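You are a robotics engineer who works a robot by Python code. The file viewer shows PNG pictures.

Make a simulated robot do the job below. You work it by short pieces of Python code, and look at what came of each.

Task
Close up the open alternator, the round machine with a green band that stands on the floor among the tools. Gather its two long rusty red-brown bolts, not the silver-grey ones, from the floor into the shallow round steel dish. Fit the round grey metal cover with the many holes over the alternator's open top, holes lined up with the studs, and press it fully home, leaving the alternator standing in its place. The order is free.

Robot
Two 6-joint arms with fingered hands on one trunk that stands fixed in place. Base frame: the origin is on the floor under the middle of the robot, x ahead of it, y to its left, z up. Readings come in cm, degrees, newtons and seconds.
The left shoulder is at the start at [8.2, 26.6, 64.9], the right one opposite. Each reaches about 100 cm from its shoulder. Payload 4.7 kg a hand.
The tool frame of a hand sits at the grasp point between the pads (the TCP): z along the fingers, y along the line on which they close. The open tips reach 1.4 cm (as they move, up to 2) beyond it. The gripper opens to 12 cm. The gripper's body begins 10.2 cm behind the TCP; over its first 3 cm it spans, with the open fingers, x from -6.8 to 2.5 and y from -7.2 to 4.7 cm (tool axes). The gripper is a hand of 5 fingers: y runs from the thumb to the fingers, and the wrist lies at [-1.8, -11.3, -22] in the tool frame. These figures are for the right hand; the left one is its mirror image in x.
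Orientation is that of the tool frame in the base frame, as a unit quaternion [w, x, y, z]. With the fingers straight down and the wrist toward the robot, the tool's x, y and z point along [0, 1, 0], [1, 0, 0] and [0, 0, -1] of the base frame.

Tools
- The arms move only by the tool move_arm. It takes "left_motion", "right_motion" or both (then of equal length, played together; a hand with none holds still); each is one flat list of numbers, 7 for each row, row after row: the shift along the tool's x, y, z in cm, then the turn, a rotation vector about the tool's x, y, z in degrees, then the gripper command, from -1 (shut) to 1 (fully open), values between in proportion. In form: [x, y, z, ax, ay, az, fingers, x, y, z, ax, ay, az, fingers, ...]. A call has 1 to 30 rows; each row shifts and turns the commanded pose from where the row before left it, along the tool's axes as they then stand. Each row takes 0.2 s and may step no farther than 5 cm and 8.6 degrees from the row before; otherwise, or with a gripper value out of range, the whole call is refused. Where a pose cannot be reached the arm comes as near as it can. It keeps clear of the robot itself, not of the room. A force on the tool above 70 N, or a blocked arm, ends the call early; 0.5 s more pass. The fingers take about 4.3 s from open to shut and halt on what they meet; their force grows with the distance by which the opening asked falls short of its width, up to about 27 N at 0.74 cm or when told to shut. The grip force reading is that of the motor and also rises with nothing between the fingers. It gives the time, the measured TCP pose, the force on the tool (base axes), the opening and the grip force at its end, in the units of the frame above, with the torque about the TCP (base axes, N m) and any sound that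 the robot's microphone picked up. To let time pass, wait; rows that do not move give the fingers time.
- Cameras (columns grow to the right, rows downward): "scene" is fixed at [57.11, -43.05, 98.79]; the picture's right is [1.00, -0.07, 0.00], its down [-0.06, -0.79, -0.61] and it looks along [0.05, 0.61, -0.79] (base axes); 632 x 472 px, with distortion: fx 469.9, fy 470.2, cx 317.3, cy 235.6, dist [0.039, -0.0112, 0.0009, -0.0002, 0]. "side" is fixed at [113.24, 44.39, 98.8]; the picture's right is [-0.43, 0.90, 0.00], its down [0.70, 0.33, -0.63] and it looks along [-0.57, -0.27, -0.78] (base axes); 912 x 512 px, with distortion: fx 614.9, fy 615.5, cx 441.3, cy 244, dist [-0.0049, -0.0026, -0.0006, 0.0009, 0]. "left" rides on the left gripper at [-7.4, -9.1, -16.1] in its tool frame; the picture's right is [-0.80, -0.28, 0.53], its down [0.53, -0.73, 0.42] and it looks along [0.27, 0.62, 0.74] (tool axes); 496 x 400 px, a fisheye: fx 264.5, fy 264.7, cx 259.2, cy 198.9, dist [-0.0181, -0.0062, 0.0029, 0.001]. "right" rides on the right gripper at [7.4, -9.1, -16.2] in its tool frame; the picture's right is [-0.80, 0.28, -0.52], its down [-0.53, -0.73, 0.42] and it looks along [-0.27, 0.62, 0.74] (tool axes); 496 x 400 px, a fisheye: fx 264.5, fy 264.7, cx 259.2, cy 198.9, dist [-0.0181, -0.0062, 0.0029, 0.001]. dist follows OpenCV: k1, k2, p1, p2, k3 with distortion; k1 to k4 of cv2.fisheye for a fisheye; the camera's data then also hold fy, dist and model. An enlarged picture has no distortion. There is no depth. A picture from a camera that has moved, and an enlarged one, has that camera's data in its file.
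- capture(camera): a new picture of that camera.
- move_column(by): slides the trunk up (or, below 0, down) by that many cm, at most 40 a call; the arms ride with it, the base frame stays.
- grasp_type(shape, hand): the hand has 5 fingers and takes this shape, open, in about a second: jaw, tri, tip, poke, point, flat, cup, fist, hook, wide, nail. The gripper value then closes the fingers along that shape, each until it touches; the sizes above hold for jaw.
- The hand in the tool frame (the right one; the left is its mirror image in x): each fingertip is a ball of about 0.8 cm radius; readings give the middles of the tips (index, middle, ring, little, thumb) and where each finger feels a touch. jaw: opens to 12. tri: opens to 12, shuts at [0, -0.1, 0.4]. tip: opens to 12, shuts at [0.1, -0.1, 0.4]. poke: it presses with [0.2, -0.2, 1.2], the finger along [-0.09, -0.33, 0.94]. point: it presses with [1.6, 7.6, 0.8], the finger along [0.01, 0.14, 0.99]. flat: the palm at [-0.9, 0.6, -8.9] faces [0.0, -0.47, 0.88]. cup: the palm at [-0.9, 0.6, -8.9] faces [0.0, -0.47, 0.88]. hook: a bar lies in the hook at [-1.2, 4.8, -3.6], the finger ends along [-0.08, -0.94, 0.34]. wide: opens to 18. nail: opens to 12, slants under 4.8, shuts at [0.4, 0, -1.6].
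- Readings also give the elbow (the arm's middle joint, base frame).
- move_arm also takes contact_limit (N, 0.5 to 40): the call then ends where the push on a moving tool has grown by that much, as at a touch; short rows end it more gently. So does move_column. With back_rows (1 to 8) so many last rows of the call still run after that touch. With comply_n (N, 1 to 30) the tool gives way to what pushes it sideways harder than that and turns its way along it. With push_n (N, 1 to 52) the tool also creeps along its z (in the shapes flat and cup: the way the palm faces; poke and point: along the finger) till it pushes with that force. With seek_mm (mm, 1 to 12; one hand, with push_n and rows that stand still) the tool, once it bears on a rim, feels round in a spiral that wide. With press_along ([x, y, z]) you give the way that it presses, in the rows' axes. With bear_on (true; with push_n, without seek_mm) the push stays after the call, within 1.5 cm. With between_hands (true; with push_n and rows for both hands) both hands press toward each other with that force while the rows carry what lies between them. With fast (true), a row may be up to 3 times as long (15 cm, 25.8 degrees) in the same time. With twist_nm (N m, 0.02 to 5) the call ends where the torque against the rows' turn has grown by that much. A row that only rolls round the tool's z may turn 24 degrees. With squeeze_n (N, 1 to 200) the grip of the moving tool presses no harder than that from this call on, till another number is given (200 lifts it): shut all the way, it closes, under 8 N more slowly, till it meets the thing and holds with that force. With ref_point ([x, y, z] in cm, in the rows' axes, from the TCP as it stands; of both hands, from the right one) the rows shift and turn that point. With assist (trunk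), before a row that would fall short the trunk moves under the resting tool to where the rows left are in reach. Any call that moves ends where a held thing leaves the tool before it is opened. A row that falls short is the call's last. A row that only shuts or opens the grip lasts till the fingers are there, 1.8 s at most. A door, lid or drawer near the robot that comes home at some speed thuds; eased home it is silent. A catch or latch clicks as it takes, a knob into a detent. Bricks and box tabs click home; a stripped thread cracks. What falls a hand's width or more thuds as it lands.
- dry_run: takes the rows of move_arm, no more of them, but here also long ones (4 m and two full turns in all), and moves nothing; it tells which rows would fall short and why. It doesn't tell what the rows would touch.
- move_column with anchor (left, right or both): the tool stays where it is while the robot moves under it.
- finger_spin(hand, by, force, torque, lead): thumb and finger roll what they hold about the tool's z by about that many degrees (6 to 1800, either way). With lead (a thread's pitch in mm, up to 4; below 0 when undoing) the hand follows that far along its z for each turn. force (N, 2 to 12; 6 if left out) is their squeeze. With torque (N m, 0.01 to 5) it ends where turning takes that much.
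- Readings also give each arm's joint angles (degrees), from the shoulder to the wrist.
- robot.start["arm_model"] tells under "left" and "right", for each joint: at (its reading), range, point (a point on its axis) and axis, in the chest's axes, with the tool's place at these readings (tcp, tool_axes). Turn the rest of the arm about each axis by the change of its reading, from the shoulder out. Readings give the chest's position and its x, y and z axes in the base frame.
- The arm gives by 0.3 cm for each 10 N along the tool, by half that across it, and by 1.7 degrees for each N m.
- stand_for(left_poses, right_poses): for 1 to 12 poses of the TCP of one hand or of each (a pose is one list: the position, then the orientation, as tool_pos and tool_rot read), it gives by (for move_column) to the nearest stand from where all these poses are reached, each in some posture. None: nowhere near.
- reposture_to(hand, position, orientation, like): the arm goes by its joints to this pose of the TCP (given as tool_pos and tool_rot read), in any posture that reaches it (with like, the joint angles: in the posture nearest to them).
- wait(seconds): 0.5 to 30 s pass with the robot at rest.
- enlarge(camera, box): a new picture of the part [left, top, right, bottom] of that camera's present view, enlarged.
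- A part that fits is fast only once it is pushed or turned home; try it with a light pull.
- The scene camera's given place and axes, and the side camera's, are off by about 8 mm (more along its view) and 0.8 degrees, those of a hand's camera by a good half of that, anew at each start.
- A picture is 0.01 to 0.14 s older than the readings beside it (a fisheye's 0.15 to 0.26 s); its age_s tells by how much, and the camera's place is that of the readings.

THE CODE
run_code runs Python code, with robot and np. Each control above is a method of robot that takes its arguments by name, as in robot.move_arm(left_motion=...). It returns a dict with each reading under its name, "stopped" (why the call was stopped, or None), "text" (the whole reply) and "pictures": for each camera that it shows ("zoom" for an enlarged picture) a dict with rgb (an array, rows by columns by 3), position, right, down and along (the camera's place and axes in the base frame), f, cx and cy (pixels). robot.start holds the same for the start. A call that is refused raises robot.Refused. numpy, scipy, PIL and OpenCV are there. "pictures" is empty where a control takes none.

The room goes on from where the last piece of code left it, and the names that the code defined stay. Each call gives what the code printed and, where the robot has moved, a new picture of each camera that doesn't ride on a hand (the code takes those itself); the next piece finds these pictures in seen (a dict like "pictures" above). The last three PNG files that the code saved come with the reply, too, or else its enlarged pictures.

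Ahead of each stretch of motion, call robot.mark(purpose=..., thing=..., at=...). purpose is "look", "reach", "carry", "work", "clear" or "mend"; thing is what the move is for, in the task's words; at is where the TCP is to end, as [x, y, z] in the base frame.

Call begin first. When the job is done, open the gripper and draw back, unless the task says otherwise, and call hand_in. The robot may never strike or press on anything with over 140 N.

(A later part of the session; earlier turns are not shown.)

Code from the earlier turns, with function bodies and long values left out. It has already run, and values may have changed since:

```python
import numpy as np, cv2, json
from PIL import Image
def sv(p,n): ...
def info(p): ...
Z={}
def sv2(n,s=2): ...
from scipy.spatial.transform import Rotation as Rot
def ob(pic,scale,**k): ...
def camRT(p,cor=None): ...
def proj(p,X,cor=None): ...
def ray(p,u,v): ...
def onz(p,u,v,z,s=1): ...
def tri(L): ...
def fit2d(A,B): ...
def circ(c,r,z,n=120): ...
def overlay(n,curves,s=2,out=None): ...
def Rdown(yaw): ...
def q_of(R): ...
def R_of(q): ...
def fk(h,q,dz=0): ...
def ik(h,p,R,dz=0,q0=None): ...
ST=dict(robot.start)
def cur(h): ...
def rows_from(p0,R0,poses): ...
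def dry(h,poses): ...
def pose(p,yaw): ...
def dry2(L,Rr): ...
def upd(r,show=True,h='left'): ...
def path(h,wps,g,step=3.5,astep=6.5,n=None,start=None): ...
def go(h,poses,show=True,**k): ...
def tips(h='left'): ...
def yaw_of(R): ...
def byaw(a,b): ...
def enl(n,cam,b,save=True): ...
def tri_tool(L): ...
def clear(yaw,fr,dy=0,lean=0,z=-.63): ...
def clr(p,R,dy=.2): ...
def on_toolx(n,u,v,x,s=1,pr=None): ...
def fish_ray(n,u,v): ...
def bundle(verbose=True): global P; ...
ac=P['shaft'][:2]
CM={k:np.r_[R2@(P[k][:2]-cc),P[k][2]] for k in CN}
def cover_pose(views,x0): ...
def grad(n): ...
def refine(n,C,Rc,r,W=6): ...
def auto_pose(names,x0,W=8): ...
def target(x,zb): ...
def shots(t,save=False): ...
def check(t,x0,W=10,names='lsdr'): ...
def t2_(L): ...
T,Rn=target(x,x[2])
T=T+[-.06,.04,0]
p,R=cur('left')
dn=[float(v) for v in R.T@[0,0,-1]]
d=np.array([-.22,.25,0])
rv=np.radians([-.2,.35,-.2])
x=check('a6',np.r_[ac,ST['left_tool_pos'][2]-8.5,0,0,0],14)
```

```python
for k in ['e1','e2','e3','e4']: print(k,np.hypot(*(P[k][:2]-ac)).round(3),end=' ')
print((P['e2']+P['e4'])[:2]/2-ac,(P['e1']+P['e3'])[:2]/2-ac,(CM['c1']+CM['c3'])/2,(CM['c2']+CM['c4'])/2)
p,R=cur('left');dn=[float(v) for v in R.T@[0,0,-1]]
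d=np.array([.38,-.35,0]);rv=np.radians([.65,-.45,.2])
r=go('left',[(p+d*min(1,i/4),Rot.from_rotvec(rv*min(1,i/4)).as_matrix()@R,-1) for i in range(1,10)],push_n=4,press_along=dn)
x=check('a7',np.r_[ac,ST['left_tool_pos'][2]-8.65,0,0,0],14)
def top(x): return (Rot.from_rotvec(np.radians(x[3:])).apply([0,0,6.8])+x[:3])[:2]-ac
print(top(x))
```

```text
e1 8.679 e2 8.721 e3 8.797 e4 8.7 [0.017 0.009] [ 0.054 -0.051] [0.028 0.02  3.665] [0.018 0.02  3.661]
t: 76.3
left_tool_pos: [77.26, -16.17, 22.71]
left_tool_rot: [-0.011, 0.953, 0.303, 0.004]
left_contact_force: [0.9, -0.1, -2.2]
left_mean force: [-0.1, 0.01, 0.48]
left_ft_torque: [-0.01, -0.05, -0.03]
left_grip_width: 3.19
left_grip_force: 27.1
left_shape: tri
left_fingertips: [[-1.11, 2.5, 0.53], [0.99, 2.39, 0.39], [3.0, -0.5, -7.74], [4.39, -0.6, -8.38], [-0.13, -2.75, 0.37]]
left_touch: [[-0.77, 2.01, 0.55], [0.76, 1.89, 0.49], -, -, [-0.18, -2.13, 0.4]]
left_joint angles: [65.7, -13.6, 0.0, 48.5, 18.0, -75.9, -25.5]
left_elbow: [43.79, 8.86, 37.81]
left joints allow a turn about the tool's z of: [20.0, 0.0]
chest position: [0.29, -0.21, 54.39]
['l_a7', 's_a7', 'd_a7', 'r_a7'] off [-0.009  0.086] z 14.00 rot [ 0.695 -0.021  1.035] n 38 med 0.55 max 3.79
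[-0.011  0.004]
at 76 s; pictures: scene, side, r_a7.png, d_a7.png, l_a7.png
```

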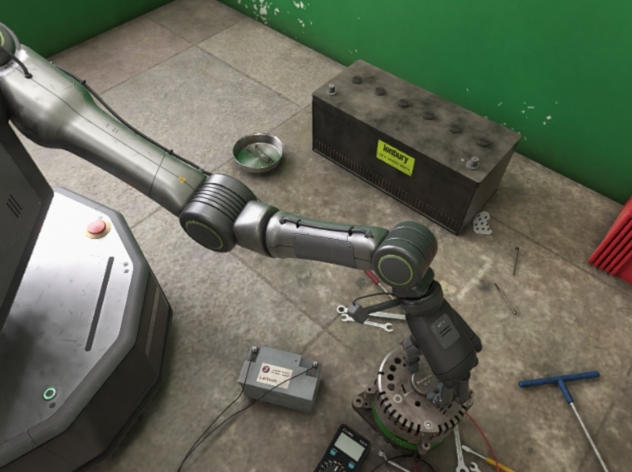

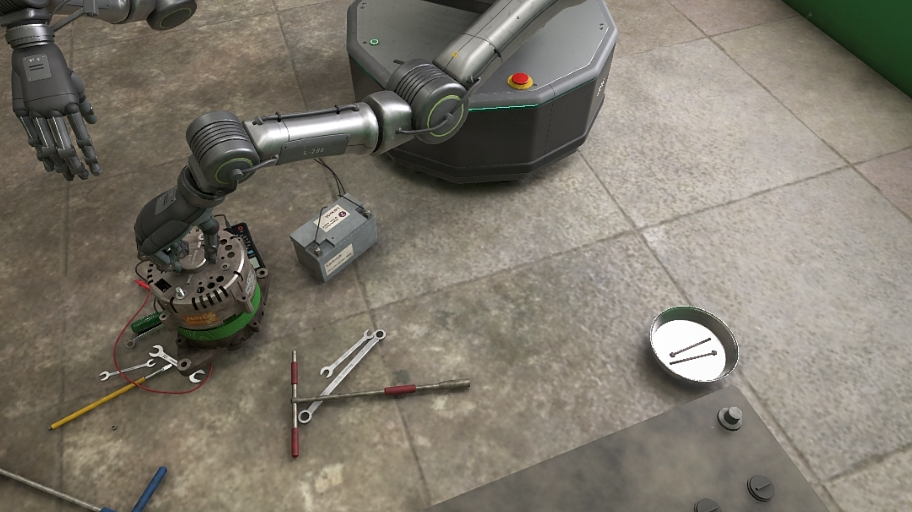

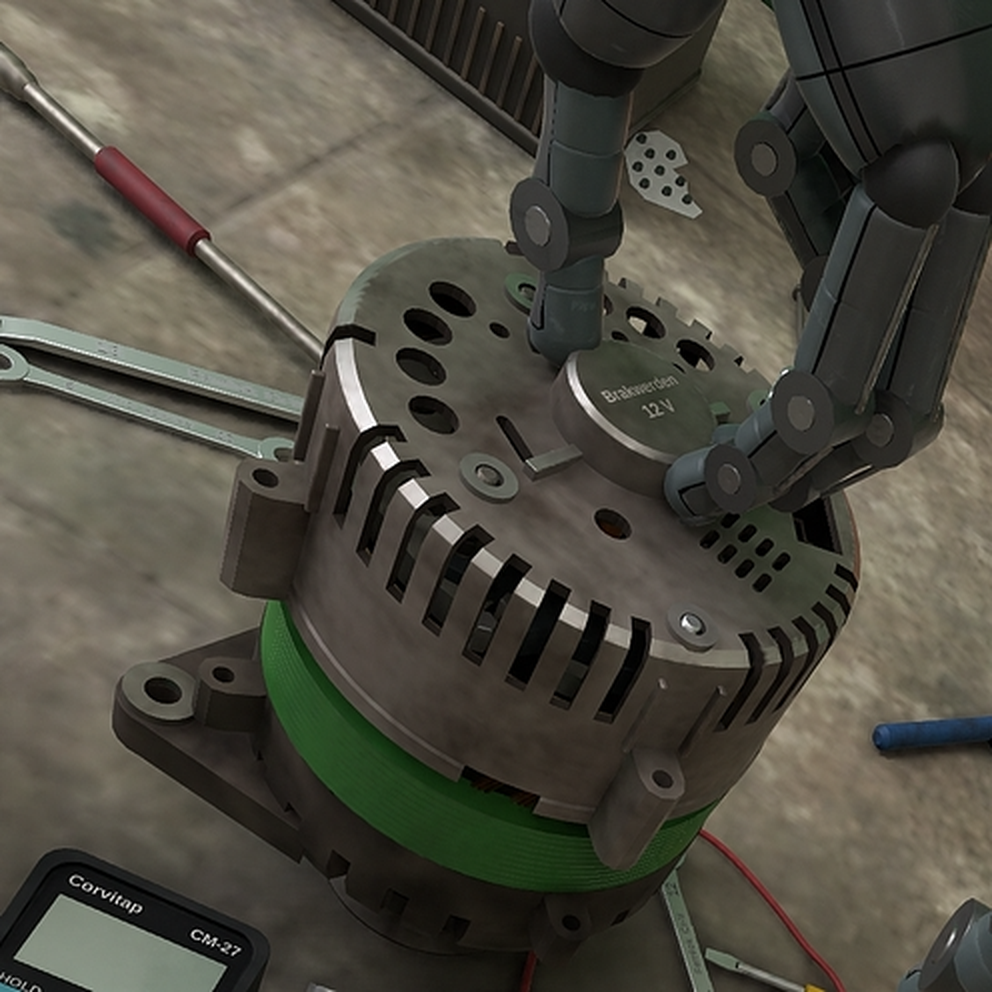

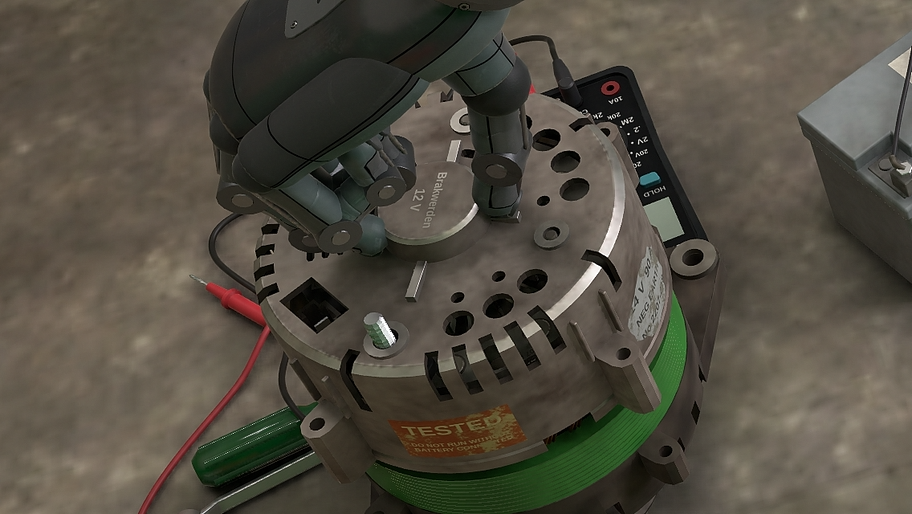

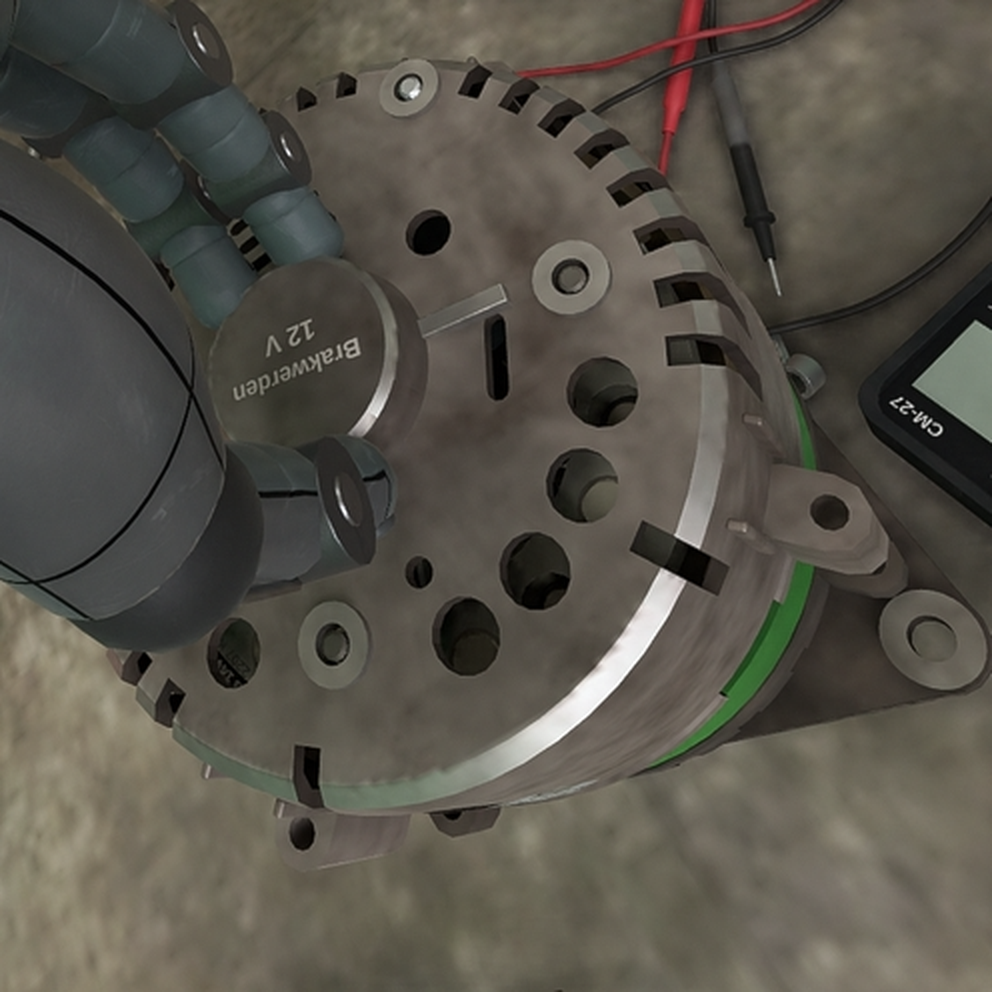

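```python
p,R=cur('left')
d=np.array([-.27,.29,-1.45]);n=10
def rvf(f): return np.radians(np.array([-.6,0,-.3])*min(1,f*4)+np.array([-.25,.45,0])*f)
r=go('left',[(p+d*min(1,i/n),Rot.from_rotvec(rvf(min(1,i/n))).as_matrix()@R,-1) for i in range(1,n+4)])
x=check('a8',np.r_[ac,ST['left_tool_pos'][2]-8.6,0,0,.6],14);print(top(x))
```

```text
t: 79.0
left_tool_pos: [77.1, -16.1, 22.74]
left_tool_rot: [-0.001, 0.953, 0.302, 0.004]
left_contact_force: [1.1, 1.0, 22.9]
left_mean force: [1.18, 0.35, 21.21]
left_ft_torque: [-0.11, 0.02, 0.02]
left_grip_width: 3.23
left_grip_force: 26.9
left_shape: tri
left_fingertips: [[-1.11, 2.5, 0.53], [0.99, 2.39, 0.39], [3.0, -0.5, -7.74], [4.39, -0.6, -8.38], [-0.13, -2.75, 0.37]]
left_touch: [[-1.03, 2.22, 0.79], [0.81, 1.9, 0.65], -, -, [-0.22, -2.21, 0.5]]
left_joint angles: [64.7, -13.5, 0.0, 49.4, 18.5, -75.3, -25.9]
left_elbow: [43.48, 9.24, 36.89]
left joints allow a turn about the tool's z of: [20.0, 0.0]
chest position: [0.06, -0.22, 54.36]
['l_a8', 's_a8', 'd_a8', 'r_a8'] off [-0.035  0.044] z 13.98 rot [ 0.256 -0.457  1.032] n 38 med 0.55 max 3.72
[-0.089  0.013]
at 79 s; pictures: scene, side, r_a8.png, d_a8.png, l_a8.png
```

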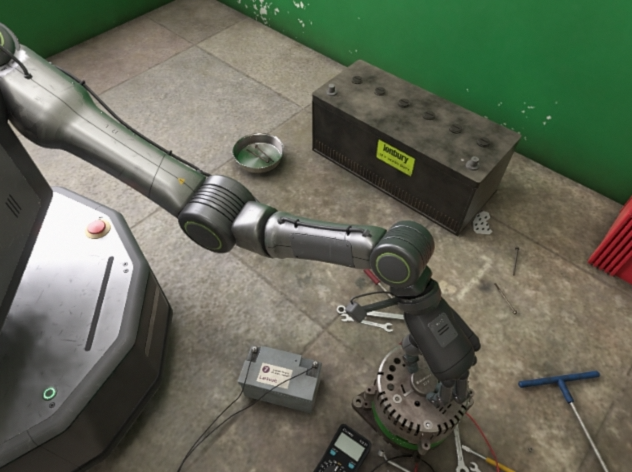

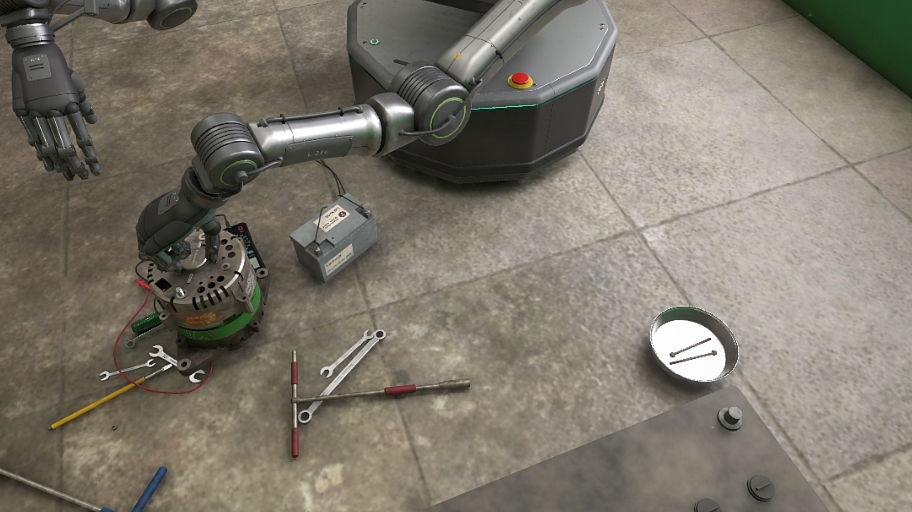

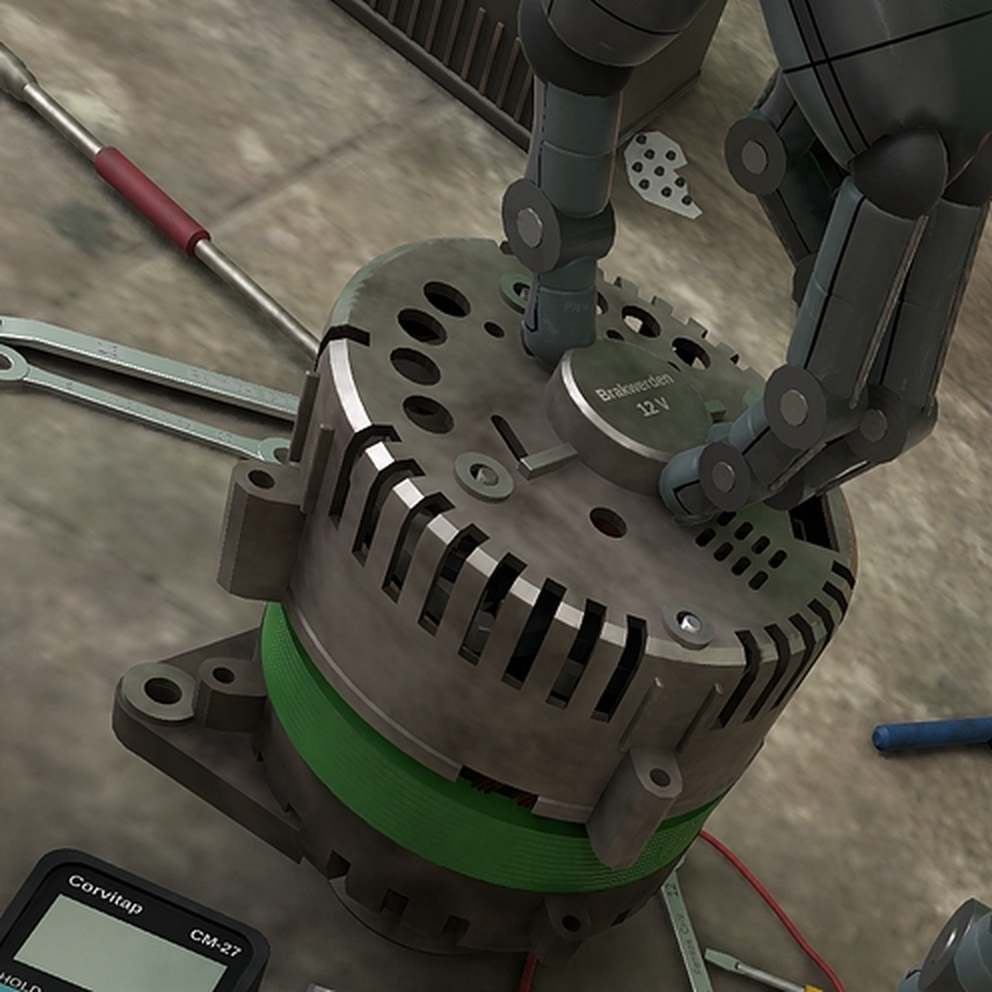

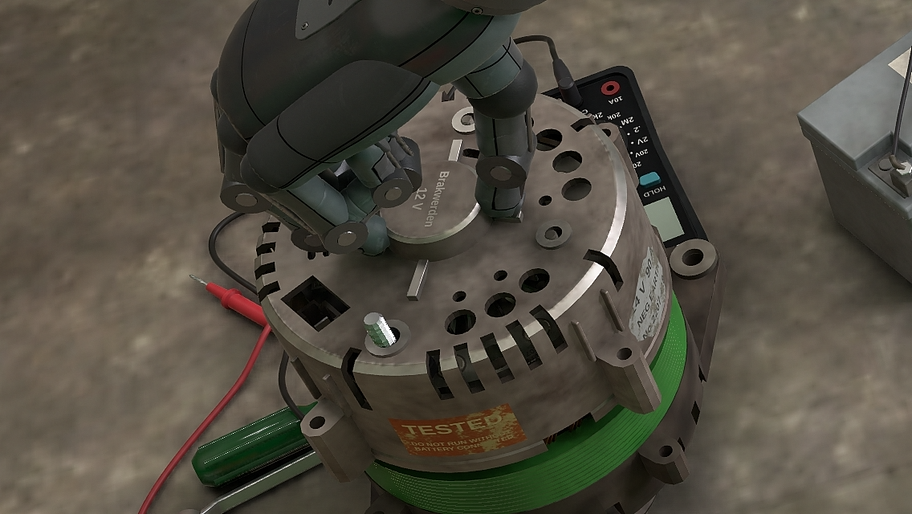

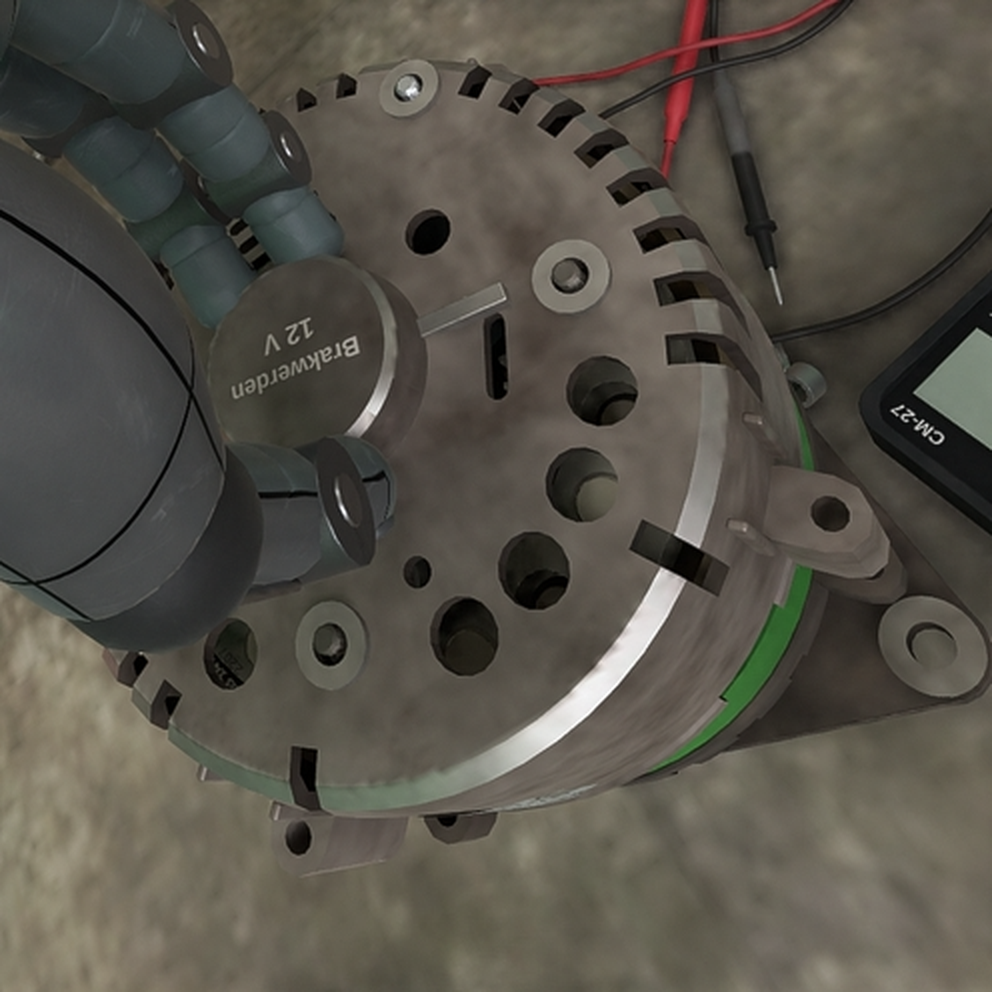

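```python
p,R=cur('left')
d=np.array([-.16,.30,-1.65]);n=8;rv=np.radians([-.35,.75,-.1])
r=go('left',[(p+d*min(1,i/n),Rot.from_rotvec(rv*min(1,i/n)).as_matrix()@R,-1) for i in range(1,n+6)])
def check(t,x0,W=14,show='r'):
    N=shots(t);x=auto_pose(N,x0,W);print('top',top(x))
    for c in show: sv2(c+'_'+t,1 if c in 'ds' else 2)
    return x
x=check('a9',np.r_[ac,ST['left_tool_pos'][2]-8.65,0,0,.8])
```

```text
t: 81.7
left_tool_pos: [77.06, -16.08, 22.46]
left_tool_rot: [0.01, 0.954, 0.299, 0.001]
left_contact_force: [-2.5, 0.9, 48.1]
left_mean force: [-1.87, 0.45, 47.75]
left_ft_torque: [-0.38, -0.06, -0.01]
left_grip_width: 3.29
left_grip_force: 27.2
left_shape: tri
left_fingertips: [[-1.08, 2.43, 0.37], [1.06, 2.27, 0.35], [3.0, -0.5, -7.74], [4.39, -0.6, -8.38], [-0.09, -2.83, 0.34]]
left_touch: [[-0.76, 2.38, 1.0], [0.77, 1.87, 0.69], -, -, [-0.26, -2.42, 0.54]]
left_joint angles: [64.5, -13.2, 0.0, 49.0, 19.9, -74.4, -26.6]
left_elbow: [43.72, 9.38, 37.16]
left joints allow a turn about the tool's z of: [20.0, 0.0]
chest position: [0.04, -0.08, 54.51]
['l_a9', 's_a9', 'd_a9', 'r_a9'] off [ 0.164 -0.027] z 13.88 rot [-0.059 -2.194  0.739] n 38 med 0.83 max 4.87
top [-0.096 -0.022]
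at 82 s; pictures: scene, side, r_a9.png
```

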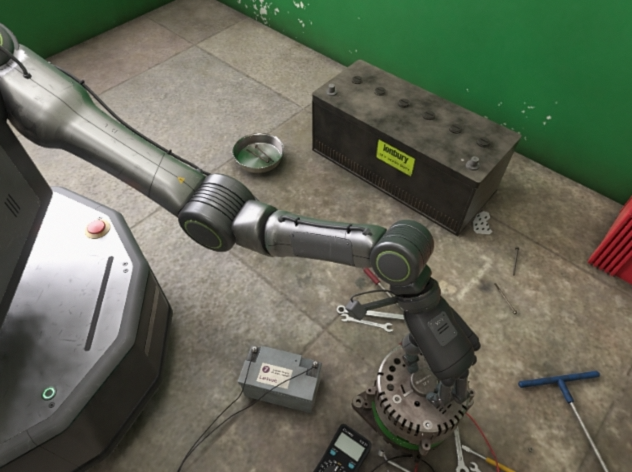

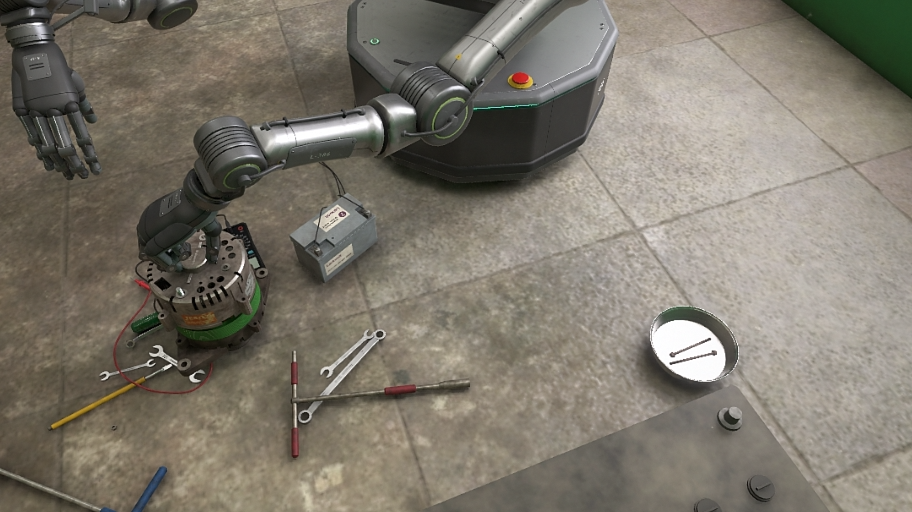

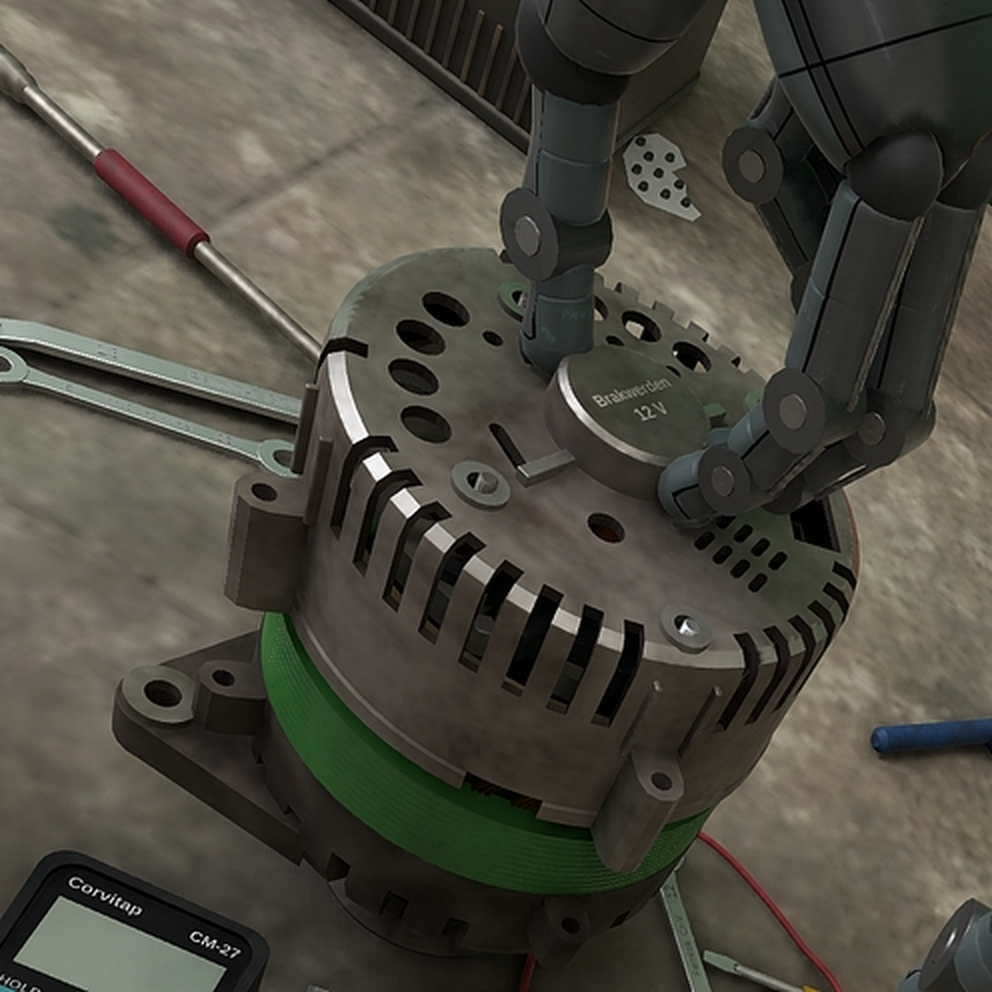

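```python
auto_pose(['s_a9','d_a9'],x)
upd(robot.wait(seconds=4))
x=check('a10',x);auto_pose(['s_a10','d_a10'],x)
```

```text
['s_a9', 'd_a9'] off [ 0.155 -0.035] z 13.96 rot [-0.384 -2.002  0.641] n 19 med 0.41 max 0.86
t: 85.7
left_tool_pos: [77.06, -16.08, 22.46]
left_tool_rot: [0.01, 0.954, 0.299, 0.001]
left_contact_force: [-1.6, 0.1, 47.3]
left_mean force: [-2.09, 0.43, 47.43]
left_ft_torque: [-0.35, -0.02, -0.02]
left_grip_width: 3.29
left_grip_force: 27.1
left_shape: tri
left_fingertips: [[-1.08, 2.43, 0.37], [1.06, 2.27, 0.35], [3.0, -0.5, -7.74], [4.39, -0.6, -8.38], [-0.09, -2.83, 0.34]]
left_touch: [[-0.71, 2.38, 1.04], [0.69, 1.93, 0.7], -, -, [-0.25, -2.34, 0.6]]
left_joint angles: [64.4, -13.2, 0.0, 49.0, 20.0, -74.4, -26.6]
left_elbow: [43.72, 9.38, 37.16]
chest position: [0.05, -0.08, 54.51]
['l_a10', 's_a10', 'd_a10', 'r_a10'] off [ 0.166 -0.029] z 13.88 rot [-0.072 -2.192  0.76 ] n 38 med 0.77 max 4.96
top [-0.094 -0.022]
['s_a10', 'd_a10'] off [ 0.154 -0.039] z 13.97 rot [-0.409 -1.986  0.656] n 19 med 0.42 max 0.76
at 86 s; pictures: scene, side, r_a10.png
```

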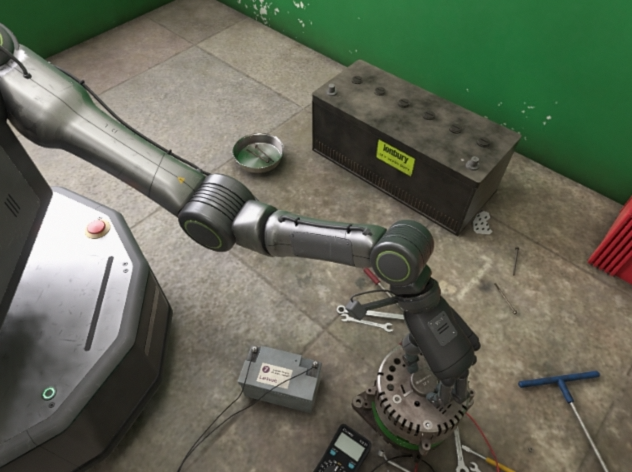

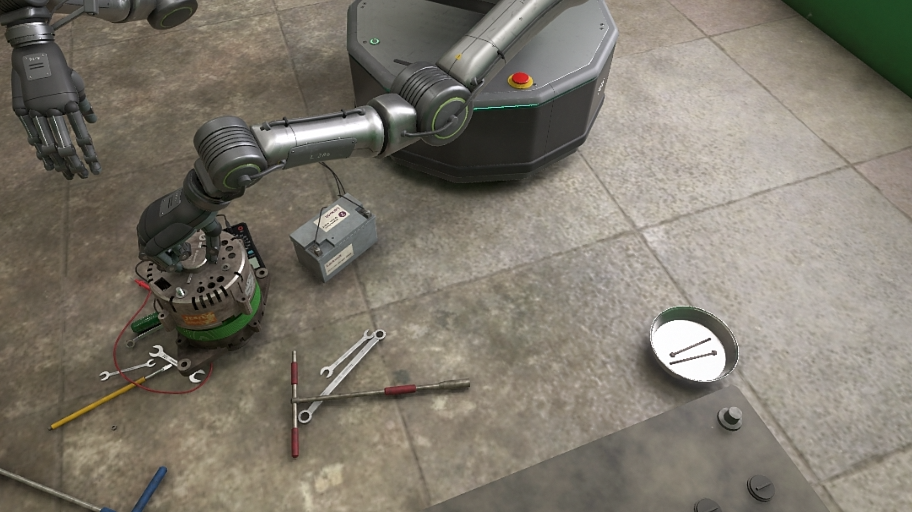

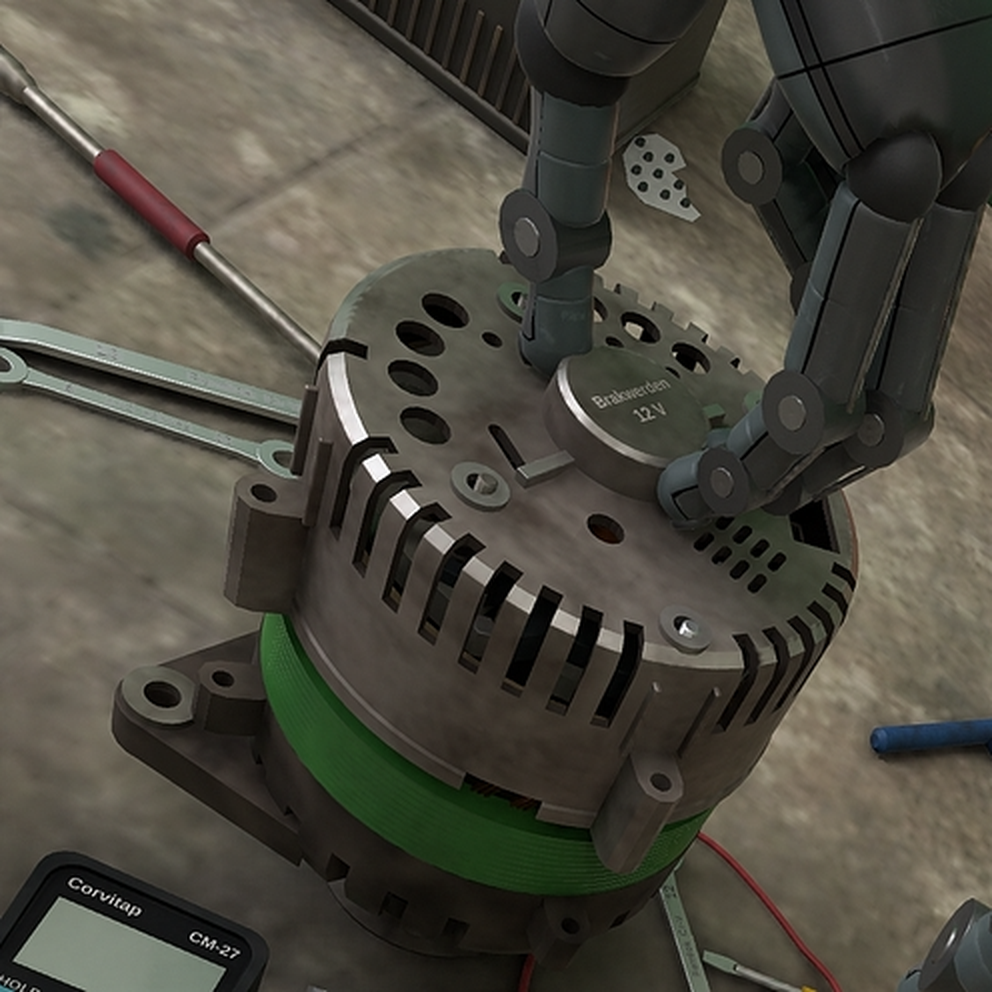

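```python
HIST={}
for t,z,F in [('a3',14.2,3),('a4',14.1,22),('a5',14.0,40),('a6',13.96,52),('a7',14,3),('a8',14,26),('a9',13.96,53)]:
    print(F,end=' ');xx=auto_pose(['s_'+t,'d_'+t],np.r_[ac,z,0,-1 if t=='a9' else 0,.5],12);HIST[t]=xx;print('  top off',top(xx))
def strip(names,box,s,out):
    ims=[cv2.resize(np.ascontiguousarray(Z[n]['rgb'][box[1]:box[3],box[0]:box[2]]),None,fx=s,fy=s,interpolation=cv2.INTER_CUBIC) for n in names]
    Image.fromarray(np.concatenate(ims,1)).save(out)
strip(['d_a%d'%i for i in range(3,10)],[350,300,412,370],3,'st1.png')
strip(['r_a%d'%i for i in range(3,10)],[222,215,266,262],4,'st2.png')
enl('d_gap','side',[165,285,275,350])
```

```text
3 ['s_a3', 'd_a3'] off [-0.055 -0.075] z 14.19 rot [-0.196  0.067 -0.526] n 19 med 0.36 max 0.77
  top off [-0.047 -0.052]
22 ['s_a4', 'd_a4'] off [ 0.159 -0.045] z 14.10 rot [ 0.559 -0.393  0.369] n 19 med 0.35 max 0.91
  top off [ 0.112 -0.111]
40 ['s_a5', 'd_a5'] off [ 0.133 -0.131] z 14.01 rot [ 0.137 -0.339  0.658] n 19 med 0.42 max 0.91
  top off [ 0.093 -0.147]
52 ['s_a6', 'd_a6'] off [ 0.11  -0.148] z 14.00 rot [-0.045 -0.231  0.57 ] n 19 med 0.37 max 0.79
  top off [ 0.082 -0.142]
3 ['s_a7', 'd_a7'] off [-0.047  0.08 ] z 14.02 rot [0.555 0.15  0.856] n 19 med 0.36 max 0.73
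  top off [-0.029  0.014]
26 ['s_a8', 'd_a8'] off [-0.055  0.041] z 14.01 rot [ 0.125 -0.36   0.936] n 19 med 0.37 max 0.80
  top off [-0.097  0.025]
53 ['s_a9', 'd_a9'] off [ 0.156 -0.034] z 13.96 rot [-0.377 -2.008  0.641] n 19 med 0.41 max 0.87
  top off [-0.083  0.009]
at 86 s; pictures: st1.png, st2.png, d_gap.png
```

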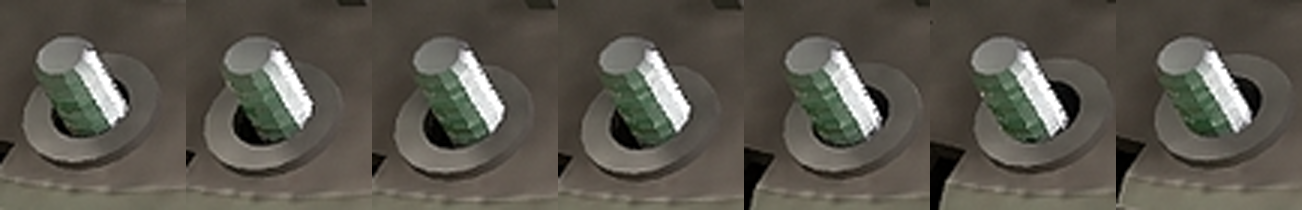

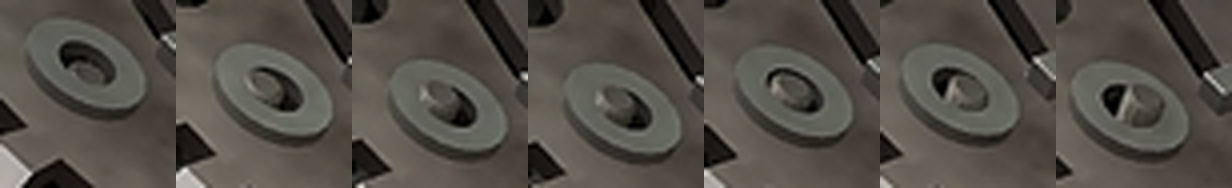

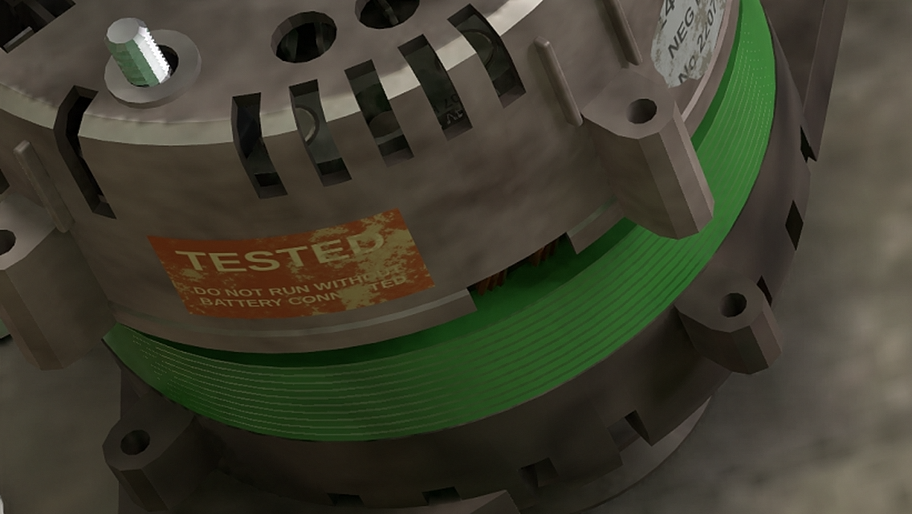

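```python
def rel(d,rot=(0,0,0),n=4,hold=2,show=False,**k):
    p,R=cur('left');d=np.array(d,float);rv=np.radians(rot)
    r=go('left',[(p+d*min(1,i/n),Rot.from_rotvec(rv*min(1,i/n)).as_matrix()@R,-1) for i in range(1,n+hold+1)],show=False,**k)
    print('\n'.join(l for l in r['text'].split('\n') if not l.startswith(('right','chest','trunk','left_joint','left_elbow','left joints','left_shape'))))
def check(t,x0,W=14,show='r'):
    N=shots(t);x=auto_pose(N[1:3],x0,W);print('top',top(x));HIST[t]=x
    for c in show: sv2(c+'_'+t,1 if c in 'ds' else 2)
    return x
rel([.46,-.59,3.05],[.65,-1.2,.05],n=8,hold=3)
x=check('a11',np.r_[ac,14,0,-.5,.5],show='rl')
```

```text
t: 88.0
left_tool_pos: [77.19, -16.17, 22.67]
left_tool_rot: [-0.006, 0.954, 0.298, 0.002]
left_contact_force: [-1.2, 0.9, 0.9]
left_mean force: [-0.75, 0.05, 0.8]
left_ft_torque: [-0.02, 0.0, 0.0]
left_grip_width: 3.21
left_grip_force: 27.0
left_fingertips: [[-1.11, 2.45, 0.5], [1.02, 2.41, 0.4], [3.0, -0.5, -7.74], [4.39, -0.6, -8.38], [-0.13, -2.71, 0.24]]
left_touch: [[-0.79, 1.97, 0.52], [0.69, 1.92, 0.64], -, -, [-0.19, -2.06, 0.36]]
['s_a11', 'd_a11'] off [ 0.031 -0.063] z 13.98 rot [-0.043  0.148  0.84 ] n 19 med 0.33 max 0.82
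top [ 0.048 -0.058]
at 88 s; pictures: scene, side, r_a11.png, l_a11.png
```

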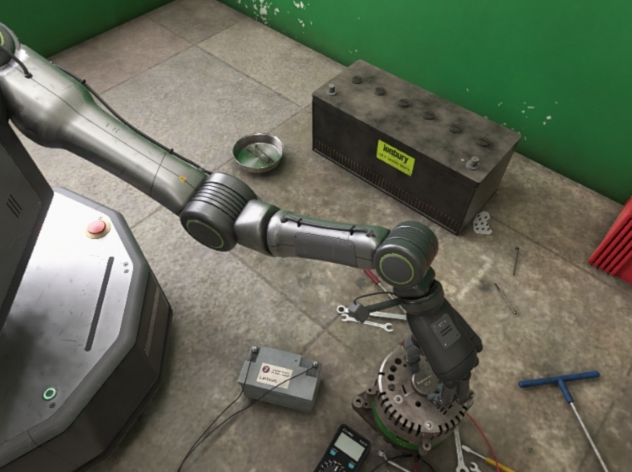

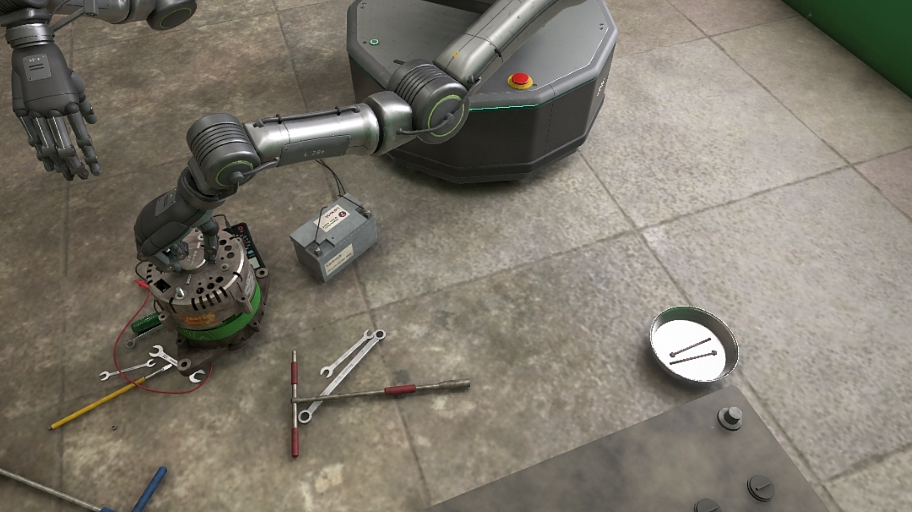

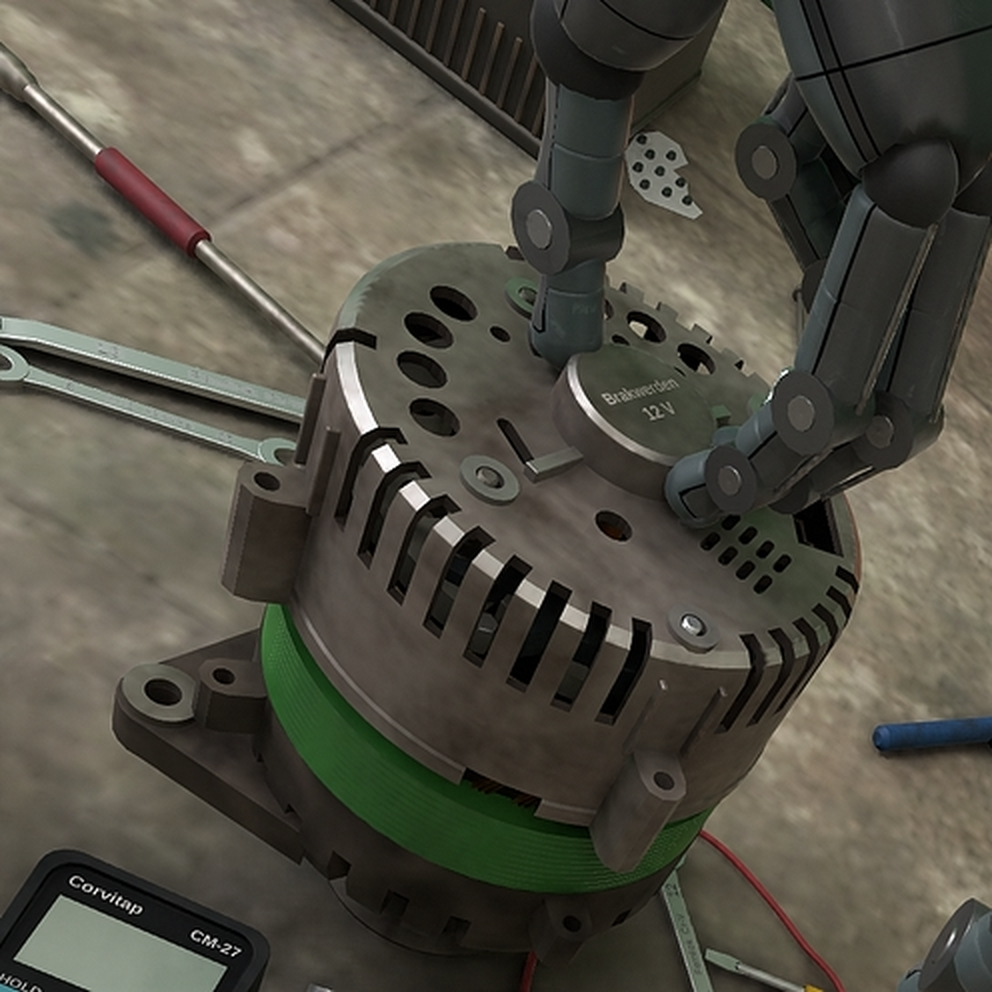

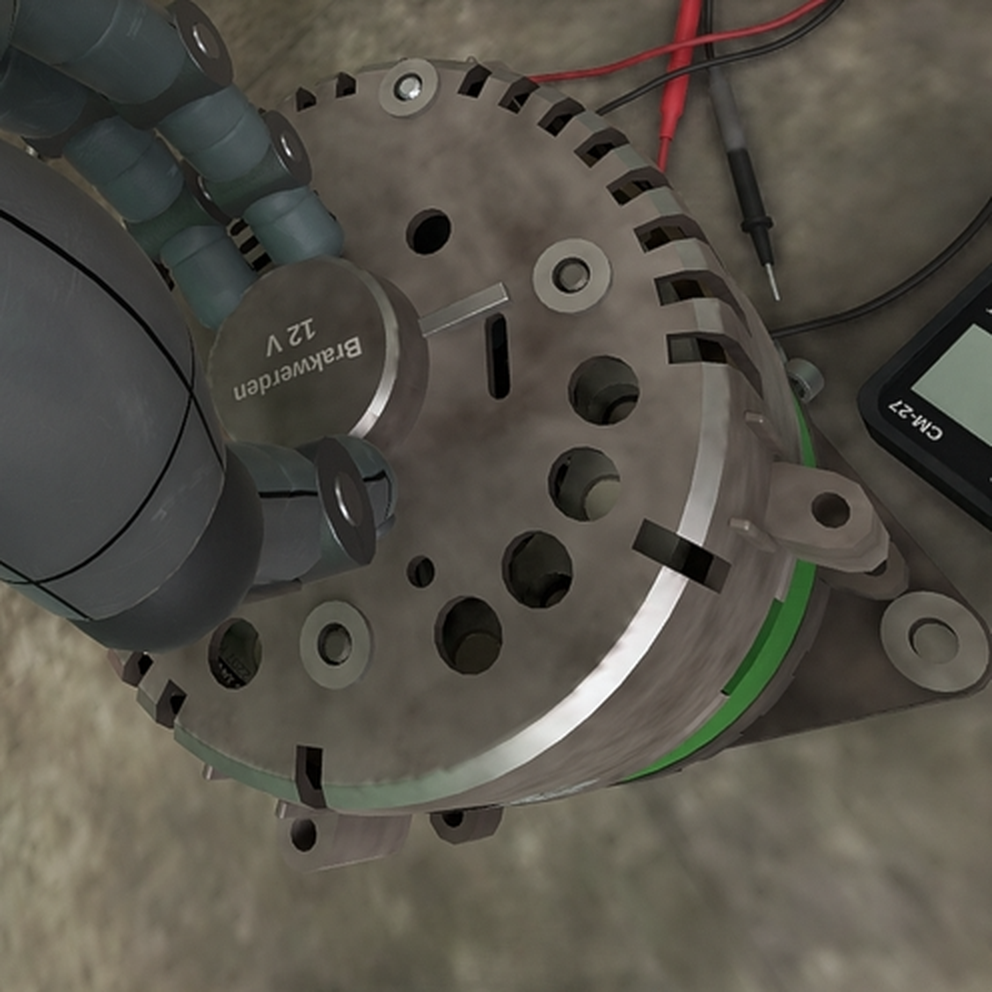

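```python
def proj_full(cam,X):
    p=robot.capture(camera=cam)['pictures'][cam];p['cam']=cam;R,T=camRT(p);xc=(np.atleast_2d(X)-T)@R
    K=np.array([[p['f'],0,p['cx']],[0,p['fy'],p['cy']],[0,0,1]])
    if p['model']=='fisheye': return cv2.fisheye.projectPoints(xc[None],np.zeros(3),np.zeros(3),K,np.array(p['dist']))[0][0]
    return cv2.projectPoints(xc,np.zeros(3),np.zeros(3),K,np.array(p['dist']))[0][:,0]
SV=[('left','B'),('scene','B'),('right','B'),('left','C'),('scene','C'),('right','C'),('left','D'),('side','D'),('side','A')]
def studs(t,x):
    Rc=Rot.from_rotvec(np.radians(x[3:])).as_matrix();tiles=[]
    for cam,k in SV:
        C=Rc@CM['w'+k]+x[:3];u,v=proj_full(cam,C)[0];n='z%s_%s%s'%(t,cam,k);w=dict(left=30,right=30,scene=35,side=40)[cam]
        enl(n,cam,[u-w,v-w,u+w,v+w],False)
        g=np.linspace(-1,1,360);G=np.stack(np.meshgrid(g,-g),-1);W=C+np.concatenate([G,0*G[...,:1]],-1);uv=proj(n,W).astype(np.float32)
        im=cv2.remap(np.ascontiguousarray(Z[n]['rgb']),uv[...,0],uv[...,1],cv2.INTER_CUBIC);im=np.clip(im*1.4,0,255).astype(np.uint8)
        cv2.putText(im,cam+k,(5,20),0,.6,(255,255,0),1);tiles.append(im)
    Image.fromarray(np.concatenate([np.concatenate(tiles[i:i+3],1) for i in (0,3,6)],0)).save('studs.png')
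studs('11',x)
```

```text
at 88 s; pictures: studs.png
```

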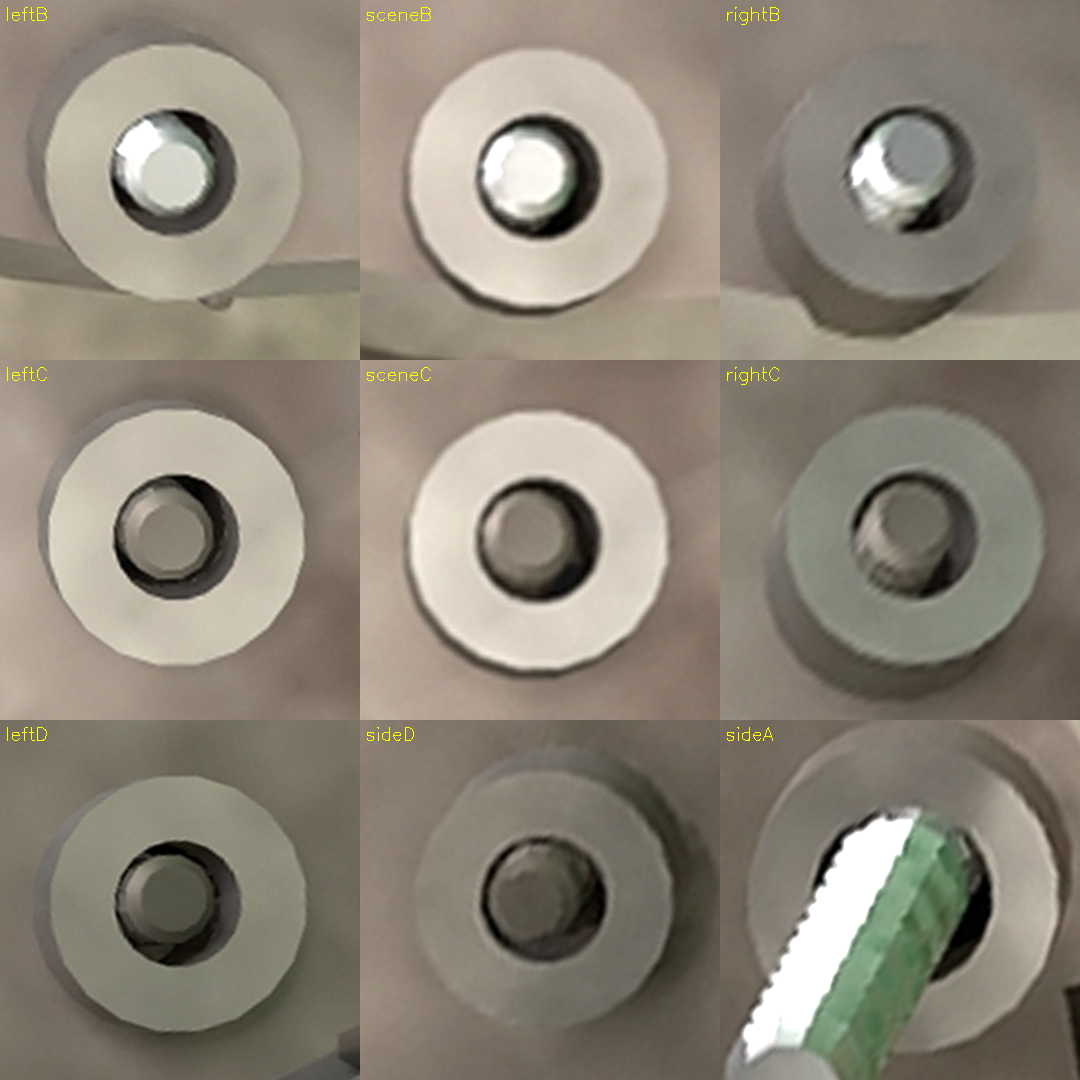

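```python
TOP0=np.array([-.005,-.037])
rel([-.24,.28,-1.4],[-.38,.8,-.35],n=7,hold=3)
x=check('a12',np.r_[ac,ST['left_tool_pos'][2]-8.7,0,0,.8],show='');print(top(x)-TOP0)
studs('12',x)
```

```text
t: 90.1
left_tool_pos: [77.2, -16.22, 22.65]
left_tool_rot: [-0.001, 0.954, 0.298, 0.003]
left_contact_force: [-1.6, 0.4, 21.3]
left_mean force: [0.46, -0.49, 21.45]
left_ft_torque: [0.0, 0.04, -0.03]
left_grip_width: 3.24
left_grip_force: 26.9
left_fingertips: [[-1.11, 2.45, 0.5], [1.02, 2.41, 0.4], [3.0, -0.5, -7.74], [4.39, -0.6, -8.38], [-0.13, -2.71, 0.24]]
left_touch: [[-0.87, 2.18, 0.7], [0.59, 1.96, 0.6], -, -, [-0.18, -2.21, 0.5]]
['s_a12', 'd_a12'] off [0.086 0.061] z 13.96 rot [ 0.787 -0.693  0.942] n 19 med 0.41 max 0.82
top [ 0.005 -0.034]
[0.01  0.003]
at 90 s; pictures: scene, side, studs.png
```

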